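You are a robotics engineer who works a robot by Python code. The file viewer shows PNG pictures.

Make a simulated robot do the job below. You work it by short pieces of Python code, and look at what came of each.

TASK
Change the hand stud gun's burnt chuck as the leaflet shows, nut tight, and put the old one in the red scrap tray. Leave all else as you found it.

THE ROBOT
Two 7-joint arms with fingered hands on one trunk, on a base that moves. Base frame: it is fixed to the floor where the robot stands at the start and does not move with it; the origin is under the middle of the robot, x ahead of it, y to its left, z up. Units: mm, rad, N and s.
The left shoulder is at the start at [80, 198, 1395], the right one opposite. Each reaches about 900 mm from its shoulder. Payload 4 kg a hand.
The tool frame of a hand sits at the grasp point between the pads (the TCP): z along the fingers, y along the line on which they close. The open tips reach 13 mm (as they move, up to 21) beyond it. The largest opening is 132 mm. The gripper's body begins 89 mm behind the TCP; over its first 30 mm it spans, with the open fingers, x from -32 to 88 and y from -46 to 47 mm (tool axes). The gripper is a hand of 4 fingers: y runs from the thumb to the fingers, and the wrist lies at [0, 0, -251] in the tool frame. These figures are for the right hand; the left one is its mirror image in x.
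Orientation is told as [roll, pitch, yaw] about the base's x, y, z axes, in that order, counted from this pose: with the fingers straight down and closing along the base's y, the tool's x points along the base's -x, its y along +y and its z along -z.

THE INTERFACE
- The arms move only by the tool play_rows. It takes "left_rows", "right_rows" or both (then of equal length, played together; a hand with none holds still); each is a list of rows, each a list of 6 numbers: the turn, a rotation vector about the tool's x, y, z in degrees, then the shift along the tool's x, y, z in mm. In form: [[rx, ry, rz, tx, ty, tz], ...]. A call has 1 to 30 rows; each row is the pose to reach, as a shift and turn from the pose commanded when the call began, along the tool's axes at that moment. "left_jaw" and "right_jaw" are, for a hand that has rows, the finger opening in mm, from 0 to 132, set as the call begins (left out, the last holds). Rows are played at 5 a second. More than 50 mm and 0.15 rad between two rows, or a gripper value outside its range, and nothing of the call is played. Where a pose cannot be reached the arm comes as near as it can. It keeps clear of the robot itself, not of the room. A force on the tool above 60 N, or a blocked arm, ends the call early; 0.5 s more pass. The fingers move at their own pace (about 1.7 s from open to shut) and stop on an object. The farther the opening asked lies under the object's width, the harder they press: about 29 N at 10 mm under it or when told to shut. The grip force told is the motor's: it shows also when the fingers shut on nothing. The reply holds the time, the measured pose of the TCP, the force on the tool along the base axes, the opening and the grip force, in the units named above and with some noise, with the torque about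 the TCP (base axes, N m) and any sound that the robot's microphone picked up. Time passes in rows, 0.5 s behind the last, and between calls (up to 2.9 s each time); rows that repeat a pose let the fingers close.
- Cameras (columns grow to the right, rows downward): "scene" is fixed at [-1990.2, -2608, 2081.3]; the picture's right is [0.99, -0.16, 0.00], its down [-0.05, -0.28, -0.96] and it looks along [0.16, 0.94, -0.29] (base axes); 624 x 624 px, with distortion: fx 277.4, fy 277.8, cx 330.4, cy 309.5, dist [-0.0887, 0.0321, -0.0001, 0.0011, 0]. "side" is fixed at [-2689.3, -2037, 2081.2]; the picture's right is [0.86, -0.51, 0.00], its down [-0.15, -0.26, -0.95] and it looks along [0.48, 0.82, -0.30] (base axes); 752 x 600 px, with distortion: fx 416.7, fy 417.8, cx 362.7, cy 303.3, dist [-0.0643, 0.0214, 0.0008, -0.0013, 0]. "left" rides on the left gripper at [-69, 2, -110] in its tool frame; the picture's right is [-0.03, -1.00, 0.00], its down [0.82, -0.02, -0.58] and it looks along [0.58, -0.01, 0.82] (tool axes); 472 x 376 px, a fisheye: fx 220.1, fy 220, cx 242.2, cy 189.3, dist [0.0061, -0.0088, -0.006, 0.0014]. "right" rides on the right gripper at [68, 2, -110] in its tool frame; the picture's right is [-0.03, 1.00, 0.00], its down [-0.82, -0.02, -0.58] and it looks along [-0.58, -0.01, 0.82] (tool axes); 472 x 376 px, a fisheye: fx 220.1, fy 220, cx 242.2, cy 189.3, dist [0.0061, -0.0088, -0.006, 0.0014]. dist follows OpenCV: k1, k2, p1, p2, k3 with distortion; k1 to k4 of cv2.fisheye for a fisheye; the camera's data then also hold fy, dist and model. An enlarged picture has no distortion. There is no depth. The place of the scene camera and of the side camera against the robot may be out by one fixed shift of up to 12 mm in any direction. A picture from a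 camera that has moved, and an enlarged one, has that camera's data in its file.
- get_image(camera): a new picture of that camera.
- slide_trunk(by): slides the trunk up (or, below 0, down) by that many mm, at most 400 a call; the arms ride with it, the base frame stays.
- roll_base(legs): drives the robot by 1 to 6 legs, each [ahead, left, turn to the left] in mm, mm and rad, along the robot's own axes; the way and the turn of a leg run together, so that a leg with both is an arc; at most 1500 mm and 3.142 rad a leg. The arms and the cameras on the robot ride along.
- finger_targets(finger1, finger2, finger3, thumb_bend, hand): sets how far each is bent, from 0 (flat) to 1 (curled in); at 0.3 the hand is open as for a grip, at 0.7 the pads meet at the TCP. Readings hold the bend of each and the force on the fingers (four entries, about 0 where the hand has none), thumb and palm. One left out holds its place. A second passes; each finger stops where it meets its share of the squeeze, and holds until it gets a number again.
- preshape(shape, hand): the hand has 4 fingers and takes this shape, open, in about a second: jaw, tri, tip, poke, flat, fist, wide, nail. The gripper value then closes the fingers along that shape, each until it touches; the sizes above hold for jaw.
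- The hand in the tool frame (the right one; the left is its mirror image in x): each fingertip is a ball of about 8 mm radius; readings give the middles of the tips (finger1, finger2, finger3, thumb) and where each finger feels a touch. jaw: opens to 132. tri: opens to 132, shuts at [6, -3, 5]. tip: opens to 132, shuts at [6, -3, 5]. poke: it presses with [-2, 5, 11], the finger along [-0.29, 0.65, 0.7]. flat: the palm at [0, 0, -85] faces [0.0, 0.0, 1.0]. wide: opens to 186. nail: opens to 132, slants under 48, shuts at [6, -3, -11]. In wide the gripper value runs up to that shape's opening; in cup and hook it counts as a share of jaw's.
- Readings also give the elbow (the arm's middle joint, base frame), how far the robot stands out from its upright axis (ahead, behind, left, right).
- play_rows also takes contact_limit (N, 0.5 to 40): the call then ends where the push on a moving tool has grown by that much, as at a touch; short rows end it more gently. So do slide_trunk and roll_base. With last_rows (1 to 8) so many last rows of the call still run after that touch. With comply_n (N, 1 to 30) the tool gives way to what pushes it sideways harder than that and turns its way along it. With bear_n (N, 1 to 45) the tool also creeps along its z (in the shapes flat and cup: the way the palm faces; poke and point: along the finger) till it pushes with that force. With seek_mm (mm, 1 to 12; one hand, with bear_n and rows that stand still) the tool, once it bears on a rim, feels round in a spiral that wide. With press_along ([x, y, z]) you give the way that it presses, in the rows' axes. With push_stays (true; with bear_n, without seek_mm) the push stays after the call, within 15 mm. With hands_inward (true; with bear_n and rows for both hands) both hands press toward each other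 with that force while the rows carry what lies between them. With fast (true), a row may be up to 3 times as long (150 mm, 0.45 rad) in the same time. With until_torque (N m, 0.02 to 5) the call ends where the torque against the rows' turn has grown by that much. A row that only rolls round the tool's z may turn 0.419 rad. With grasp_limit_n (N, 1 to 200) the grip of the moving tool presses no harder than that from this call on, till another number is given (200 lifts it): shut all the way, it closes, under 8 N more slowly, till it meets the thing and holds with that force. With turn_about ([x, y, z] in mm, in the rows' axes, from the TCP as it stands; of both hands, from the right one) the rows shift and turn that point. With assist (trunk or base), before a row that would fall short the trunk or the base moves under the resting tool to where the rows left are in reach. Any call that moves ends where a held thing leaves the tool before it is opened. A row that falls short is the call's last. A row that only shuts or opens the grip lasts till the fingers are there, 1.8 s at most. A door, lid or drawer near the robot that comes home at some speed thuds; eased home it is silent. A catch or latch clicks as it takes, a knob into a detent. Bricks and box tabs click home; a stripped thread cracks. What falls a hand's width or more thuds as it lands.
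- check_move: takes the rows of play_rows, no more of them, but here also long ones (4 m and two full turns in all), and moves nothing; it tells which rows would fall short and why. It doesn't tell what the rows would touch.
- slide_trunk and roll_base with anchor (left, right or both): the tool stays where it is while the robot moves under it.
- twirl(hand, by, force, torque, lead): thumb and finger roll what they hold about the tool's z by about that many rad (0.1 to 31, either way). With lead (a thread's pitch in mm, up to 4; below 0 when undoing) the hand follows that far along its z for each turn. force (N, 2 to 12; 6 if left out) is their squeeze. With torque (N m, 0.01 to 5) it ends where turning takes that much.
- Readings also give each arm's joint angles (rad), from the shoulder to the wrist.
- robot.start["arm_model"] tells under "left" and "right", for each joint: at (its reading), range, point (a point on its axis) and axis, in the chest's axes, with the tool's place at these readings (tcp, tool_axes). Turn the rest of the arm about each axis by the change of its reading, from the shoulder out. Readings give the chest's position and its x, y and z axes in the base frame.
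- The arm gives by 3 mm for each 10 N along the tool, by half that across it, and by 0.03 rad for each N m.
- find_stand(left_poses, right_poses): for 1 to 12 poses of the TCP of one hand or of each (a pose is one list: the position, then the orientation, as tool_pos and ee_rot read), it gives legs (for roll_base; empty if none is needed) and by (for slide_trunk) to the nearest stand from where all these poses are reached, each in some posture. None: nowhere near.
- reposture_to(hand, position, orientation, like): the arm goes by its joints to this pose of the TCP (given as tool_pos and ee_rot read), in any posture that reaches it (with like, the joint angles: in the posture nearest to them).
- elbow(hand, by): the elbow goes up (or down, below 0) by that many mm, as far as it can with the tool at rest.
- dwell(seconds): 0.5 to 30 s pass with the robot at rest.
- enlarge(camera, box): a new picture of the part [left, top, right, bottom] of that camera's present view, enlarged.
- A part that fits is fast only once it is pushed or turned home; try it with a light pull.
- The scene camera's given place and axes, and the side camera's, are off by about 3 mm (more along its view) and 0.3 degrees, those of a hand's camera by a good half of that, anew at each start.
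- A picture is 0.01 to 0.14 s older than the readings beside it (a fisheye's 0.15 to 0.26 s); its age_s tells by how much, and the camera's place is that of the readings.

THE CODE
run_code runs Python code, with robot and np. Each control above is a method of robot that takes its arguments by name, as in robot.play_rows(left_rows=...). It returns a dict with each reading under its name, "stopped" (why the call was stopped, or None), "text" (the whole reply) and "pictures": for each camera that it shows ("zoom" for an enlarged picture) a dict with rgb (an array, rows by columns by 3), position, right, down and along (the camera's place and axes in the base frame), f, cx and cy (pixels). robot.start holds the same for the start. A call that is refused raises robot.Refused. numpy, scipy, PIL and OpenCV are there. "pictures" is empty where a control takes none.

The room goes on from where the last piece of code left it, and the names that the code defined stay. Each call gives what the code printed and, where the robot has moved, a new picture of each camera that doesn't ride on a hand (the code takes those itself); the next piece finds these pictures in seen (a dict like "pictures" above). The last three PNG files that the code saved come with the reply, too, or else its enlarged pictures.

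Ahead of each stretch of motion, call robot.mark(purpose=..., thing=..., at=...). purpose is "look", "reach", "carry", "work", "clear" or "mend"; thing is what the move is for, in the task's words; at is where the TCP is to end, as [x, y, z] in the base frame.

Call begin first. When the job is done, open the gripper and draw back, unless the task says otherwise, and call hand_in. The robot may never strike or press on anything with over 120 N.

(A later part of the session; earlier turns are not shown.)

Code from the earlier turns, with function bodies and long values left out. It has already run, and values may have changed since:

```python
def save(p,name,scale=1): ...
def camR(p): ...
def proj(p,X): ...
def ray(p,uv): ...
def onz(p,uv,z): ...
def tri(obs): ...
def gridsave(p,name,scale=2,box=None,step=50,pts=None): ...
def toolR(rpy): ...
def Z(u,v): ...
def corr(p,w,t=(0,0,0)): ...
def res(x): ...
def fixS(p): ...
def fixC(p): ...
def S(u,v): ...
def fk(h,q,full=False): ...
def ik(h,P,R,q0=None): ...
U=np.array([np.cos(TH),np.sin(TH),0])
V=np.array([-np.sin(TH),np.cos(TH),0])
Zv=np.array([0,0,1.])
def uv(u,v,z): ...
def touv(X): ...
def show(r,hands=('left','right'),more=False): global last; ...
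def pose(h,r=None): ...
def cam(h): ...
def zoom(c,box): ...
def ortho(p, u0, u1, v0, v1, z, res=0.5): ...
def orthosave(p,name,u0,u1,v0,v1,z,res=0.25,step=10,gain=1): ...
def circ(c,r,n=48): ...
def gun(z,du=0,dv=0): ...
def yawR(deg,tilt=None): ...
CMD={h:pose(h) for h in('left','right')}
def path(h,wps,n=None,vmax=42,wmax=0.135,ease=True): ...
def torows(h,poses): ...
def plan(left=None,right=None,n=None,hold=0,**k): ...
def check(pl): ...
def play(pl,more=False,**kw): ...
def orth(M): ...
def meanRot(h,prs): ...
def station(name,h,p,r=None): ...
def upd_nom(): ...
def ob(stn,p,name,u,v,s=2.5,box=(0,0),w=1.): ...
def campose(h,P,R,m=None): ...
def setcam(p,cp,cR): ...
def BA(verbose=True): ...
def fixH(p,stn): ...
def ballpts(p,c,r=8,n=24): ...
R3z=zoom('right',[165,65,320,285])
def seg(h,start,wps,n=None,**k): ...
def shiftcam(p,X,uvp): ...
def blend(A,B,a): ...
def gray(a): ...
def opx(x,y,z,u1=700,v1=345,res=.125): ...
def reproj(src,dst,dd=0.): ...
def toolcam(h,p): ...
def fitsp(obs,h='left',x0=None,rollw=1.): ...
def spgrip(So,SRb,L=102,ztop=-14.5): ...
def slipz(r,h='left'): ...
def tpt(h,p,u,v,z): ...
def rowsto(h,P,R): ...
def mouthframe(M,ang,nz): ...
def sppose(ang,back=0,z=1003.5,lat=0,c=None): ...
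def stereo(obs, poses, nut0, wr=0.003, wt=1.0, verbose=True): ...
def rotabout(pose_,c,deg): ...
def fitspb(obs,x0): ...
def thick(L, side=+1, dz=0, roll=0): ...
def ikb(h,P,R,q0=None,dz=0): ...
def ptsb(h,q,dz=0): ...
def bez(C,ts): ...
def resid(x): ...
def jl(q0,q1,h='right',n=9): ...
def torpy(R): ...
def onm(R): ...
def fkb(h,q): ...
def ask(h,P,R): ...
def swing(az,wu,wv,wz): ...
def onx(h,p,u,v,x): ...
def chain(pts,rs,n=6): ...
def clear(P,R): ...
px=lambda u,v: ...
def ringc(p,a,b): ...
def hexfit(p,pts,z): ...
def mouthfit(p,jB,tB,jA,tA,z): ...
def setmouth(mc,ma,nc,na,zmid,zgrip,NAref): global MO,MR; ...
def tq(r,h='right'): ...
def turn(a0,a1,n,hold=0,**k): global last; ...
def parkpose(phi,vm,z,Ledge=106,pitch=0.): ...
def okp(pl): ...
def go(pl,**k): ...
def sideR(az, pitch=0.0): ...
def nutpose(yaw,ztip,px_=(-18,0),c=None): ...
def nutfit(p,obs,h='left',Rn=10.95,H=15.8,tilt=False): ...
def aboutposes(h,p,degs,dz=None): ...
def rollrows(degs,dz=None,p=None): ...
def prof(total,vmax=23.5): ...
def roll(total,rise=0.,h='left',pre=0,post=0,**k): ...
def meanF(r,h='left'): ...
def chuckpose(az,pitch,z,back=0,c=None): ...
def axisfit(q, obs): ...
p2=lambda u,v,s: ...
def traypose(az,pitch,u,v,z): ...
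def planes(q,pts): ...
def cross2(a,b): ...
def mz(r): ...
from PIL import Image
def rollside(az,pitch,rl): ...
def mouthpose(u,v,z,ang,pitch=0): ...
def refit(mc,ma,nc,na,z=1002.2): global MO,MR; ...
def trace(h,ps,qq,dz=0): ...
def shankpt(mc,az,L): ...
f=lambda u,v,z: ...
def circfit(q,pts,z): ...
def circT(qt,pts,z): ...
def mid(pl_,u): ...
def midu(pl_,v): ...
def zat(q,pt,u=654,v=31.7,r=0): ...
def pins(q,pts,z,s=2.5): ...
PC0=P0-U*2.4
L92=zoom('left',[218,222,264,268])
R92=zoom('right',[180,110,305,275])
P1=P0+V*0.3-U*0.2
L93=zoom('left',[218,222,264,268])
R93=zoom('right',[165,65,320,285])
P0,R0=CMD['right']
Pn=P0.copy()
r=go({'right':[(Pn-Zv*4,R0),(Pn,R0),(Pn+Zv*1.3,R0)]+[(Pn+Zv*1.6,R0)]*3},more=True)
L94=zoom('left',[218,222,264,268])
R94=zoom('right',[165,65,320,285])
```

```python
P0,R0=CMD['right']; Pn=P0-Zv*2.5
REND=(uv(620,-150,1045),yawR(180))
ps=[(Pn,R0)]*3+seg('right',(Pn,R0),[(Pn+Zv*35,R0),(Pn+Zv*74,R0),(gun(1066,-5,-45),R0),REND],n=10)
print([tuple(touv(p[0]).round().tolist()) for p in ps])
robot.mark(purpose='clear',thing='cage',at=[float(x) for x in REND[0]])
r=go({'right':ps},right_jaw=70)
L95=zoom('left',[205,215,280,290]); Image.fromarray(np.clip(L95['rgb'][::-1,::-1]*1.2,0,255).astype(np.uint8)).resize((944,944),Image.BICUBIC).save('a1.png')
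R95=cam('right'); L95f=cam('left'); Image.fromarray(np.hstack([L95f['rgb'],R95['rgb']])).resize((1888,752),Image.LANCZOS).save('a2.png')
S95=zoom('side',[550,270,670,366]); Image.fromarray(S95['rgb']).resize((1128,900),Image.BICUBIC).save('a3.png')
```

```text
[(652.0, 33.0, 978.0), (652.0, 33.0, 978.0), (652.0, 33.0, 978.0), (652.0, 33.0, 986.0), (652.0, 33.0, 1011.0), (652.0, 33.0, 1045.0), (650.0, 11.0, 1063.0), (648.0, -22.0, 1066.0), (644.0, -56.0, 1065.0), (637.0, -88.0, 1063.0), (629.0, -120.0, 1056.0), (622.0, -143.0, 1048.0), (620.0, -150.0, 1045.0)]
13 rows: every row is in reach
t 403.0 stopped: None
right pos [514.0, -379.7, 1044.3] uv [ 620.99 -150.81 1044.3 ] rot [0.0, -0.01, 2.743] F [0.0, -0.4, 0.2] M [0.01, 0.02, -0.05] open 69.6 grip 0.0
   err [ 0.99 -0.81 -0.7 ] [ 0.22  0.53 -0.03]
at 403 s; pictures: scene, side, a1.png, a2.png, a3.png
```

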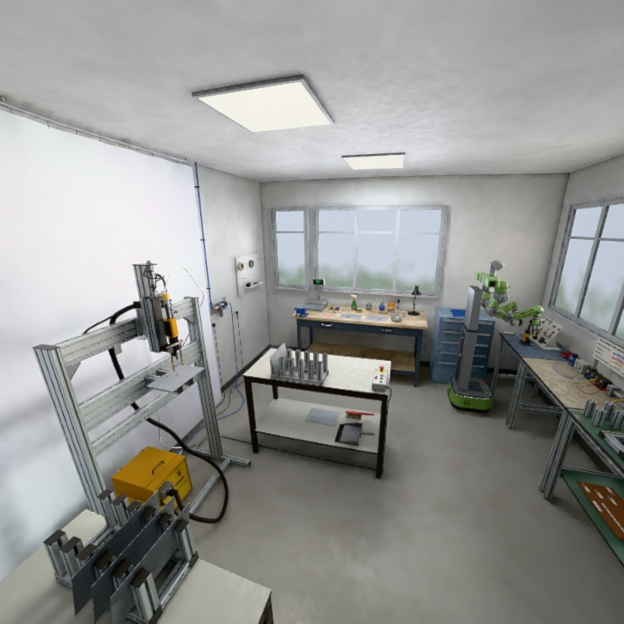

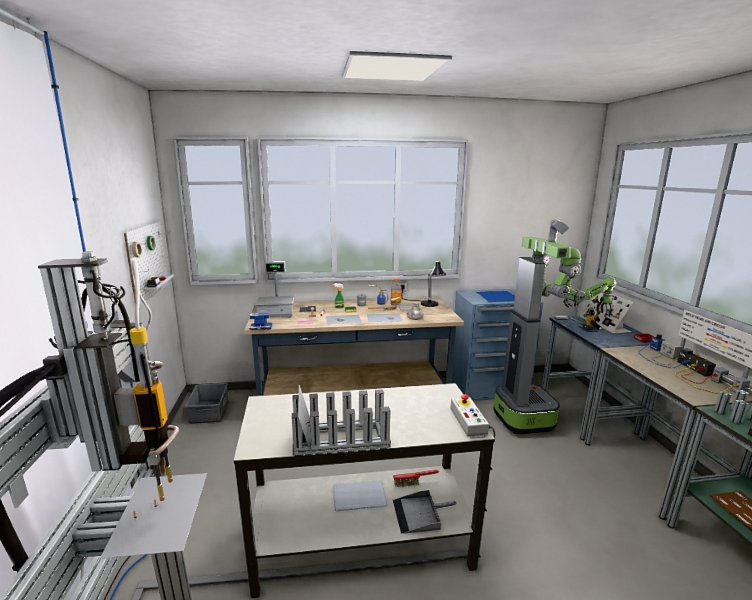

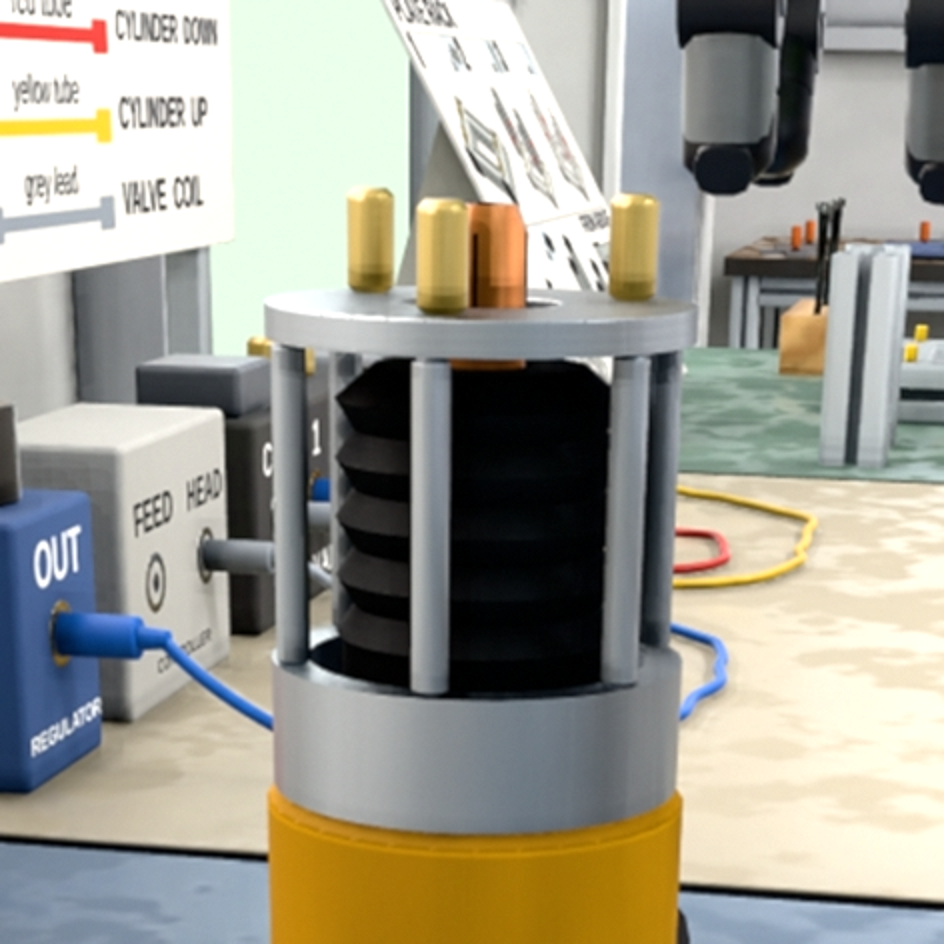

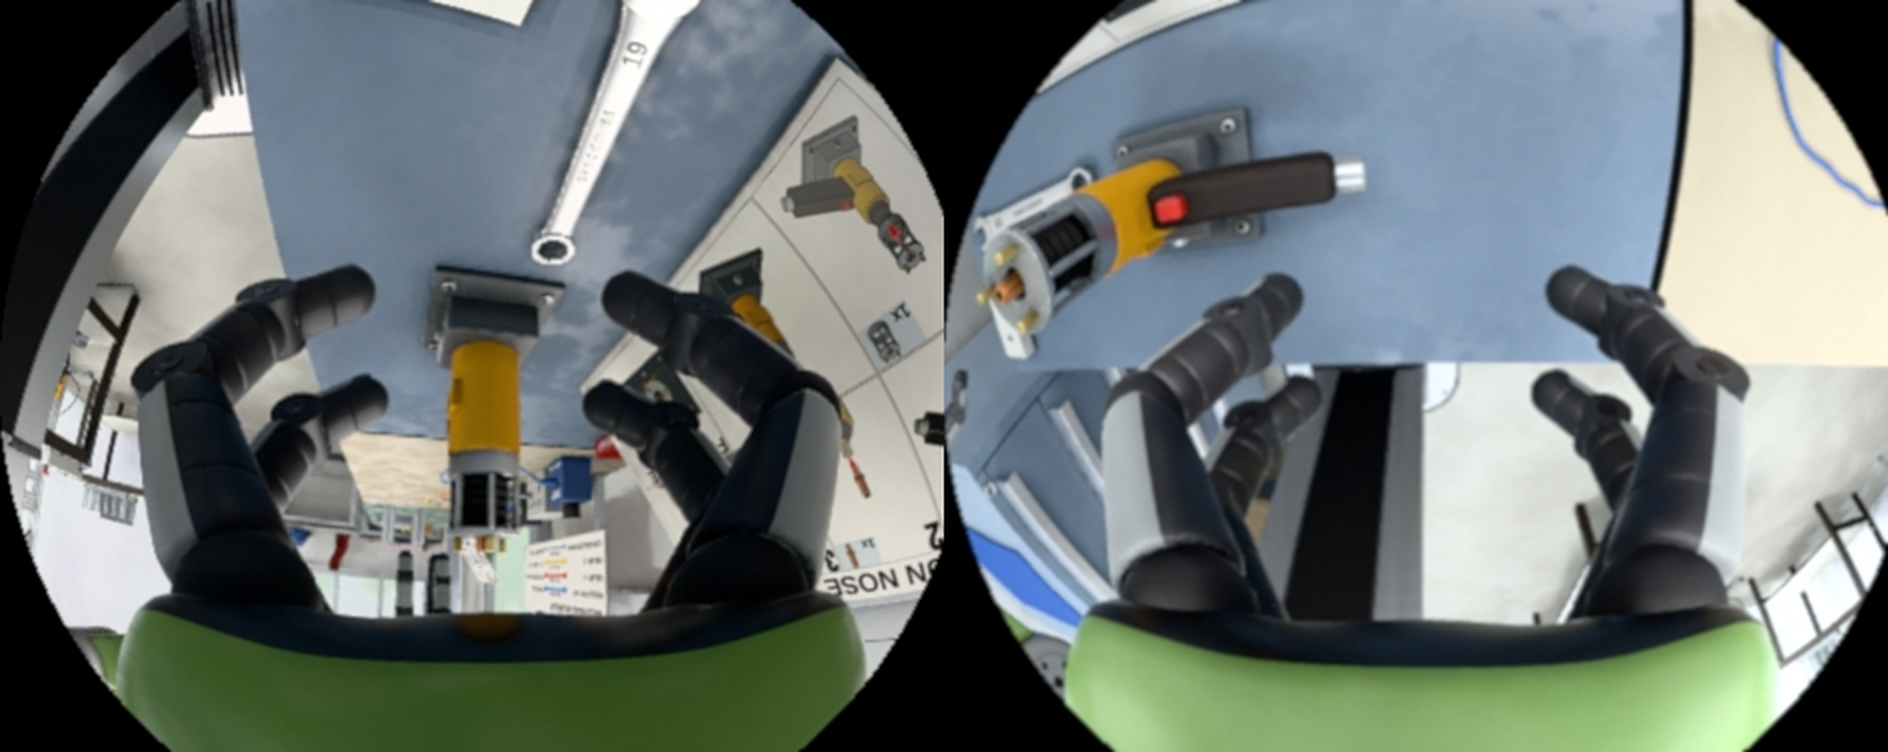

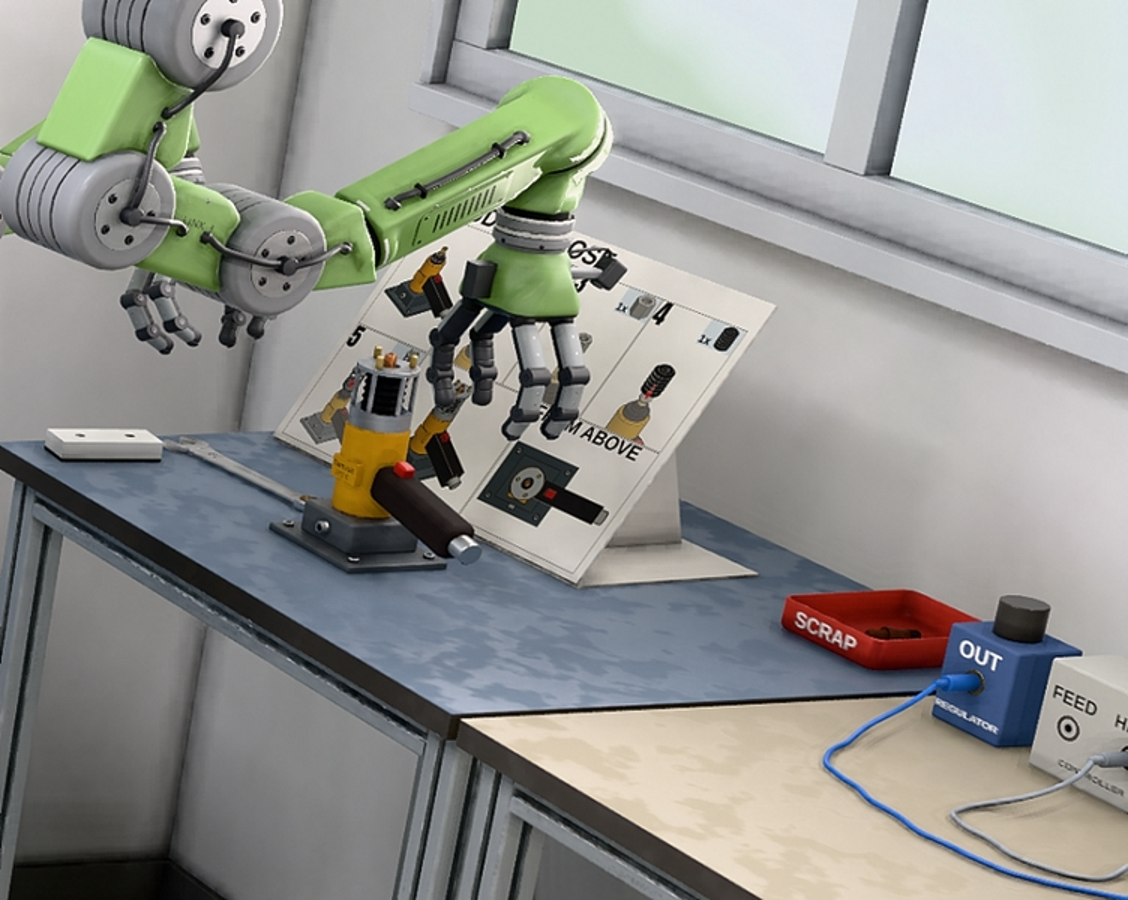

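```python
q=setcam(R94,*campose('right',uv(652.5,33.5,978.5),toolR([0.001,-0.008,2.761])))
print('pins now',pins(q,[(912-708,590),(1143-708,510),(1116-708,668)],1035.5,1.5))
s0=robot.start['pictures']['side']['rgb']; s1=robot.get_image(camera='side')['pictures']['side']['rgb']
A=Image.fromarray(s0).crop((500,250,752,440)).resize((1008,760),Image.LANCZOS); B=Image.fromarray(s1).crop((500,250,752,440)).resize((1008,760),Image.LANCZOS)
Image.fromarray(np.hstack([np.array(A),np.array(B)])).save('a1.png')
t=zoom('side',[625,318,660,350]); Image.fromarray(t['rgb']).save('a2.png')
```

```text
pins now (array([653.03,  34.14]), array([  86.13,  -33.11, -153.01]), array([19.53, 19.34, 19.66]))
at 403 s; pictures: a2.png
```

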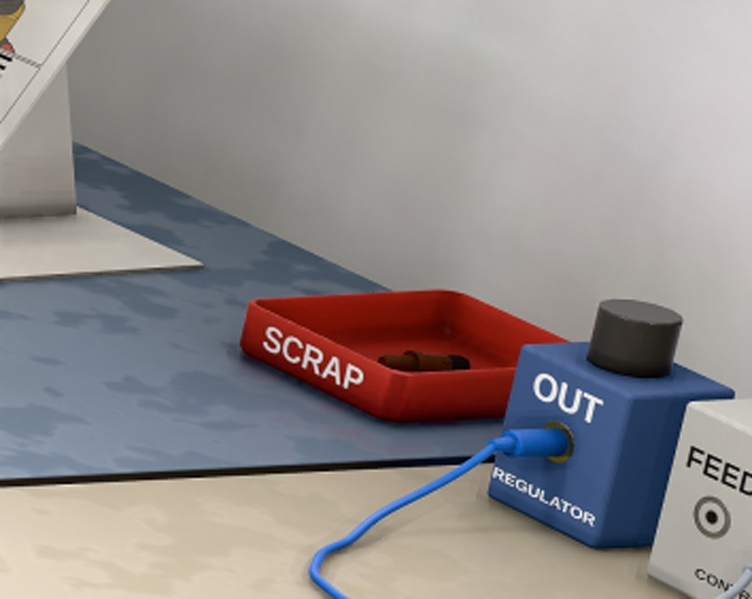

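```python
A=Image.fromarray(s0).crop((520,270,752,420)).resize((928,600),Image.LANCZOS); B=Image.fromarray(s1).crop((520,270,752,420)).resize((928,600),Image.LANCZOS)
Image.fromarray(np.vstack([np.array(A),np.array(B)])).save('a3.png')
```

```text
at 403 s; pictures: a3.png
```

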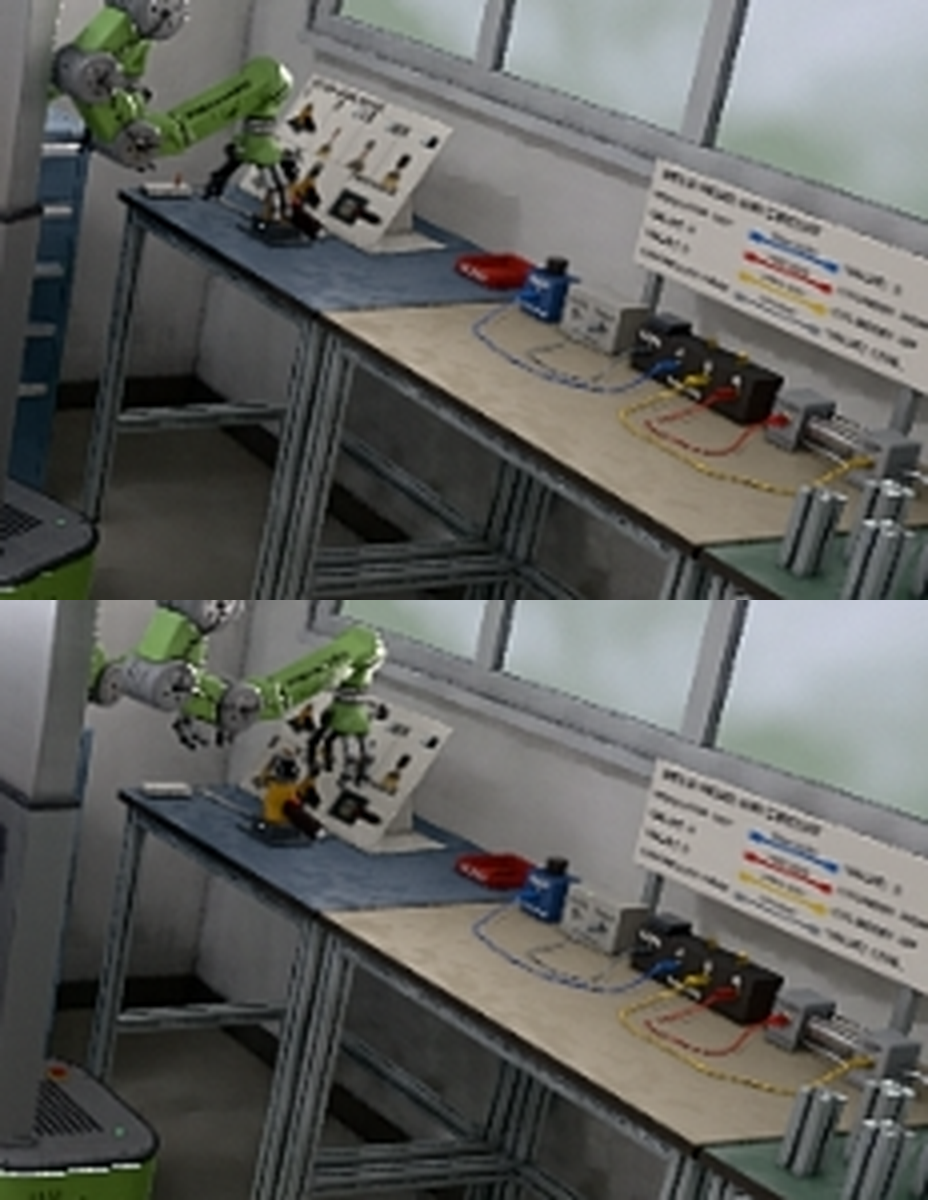

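Request:
hand_in()

```text
Handed in.
```

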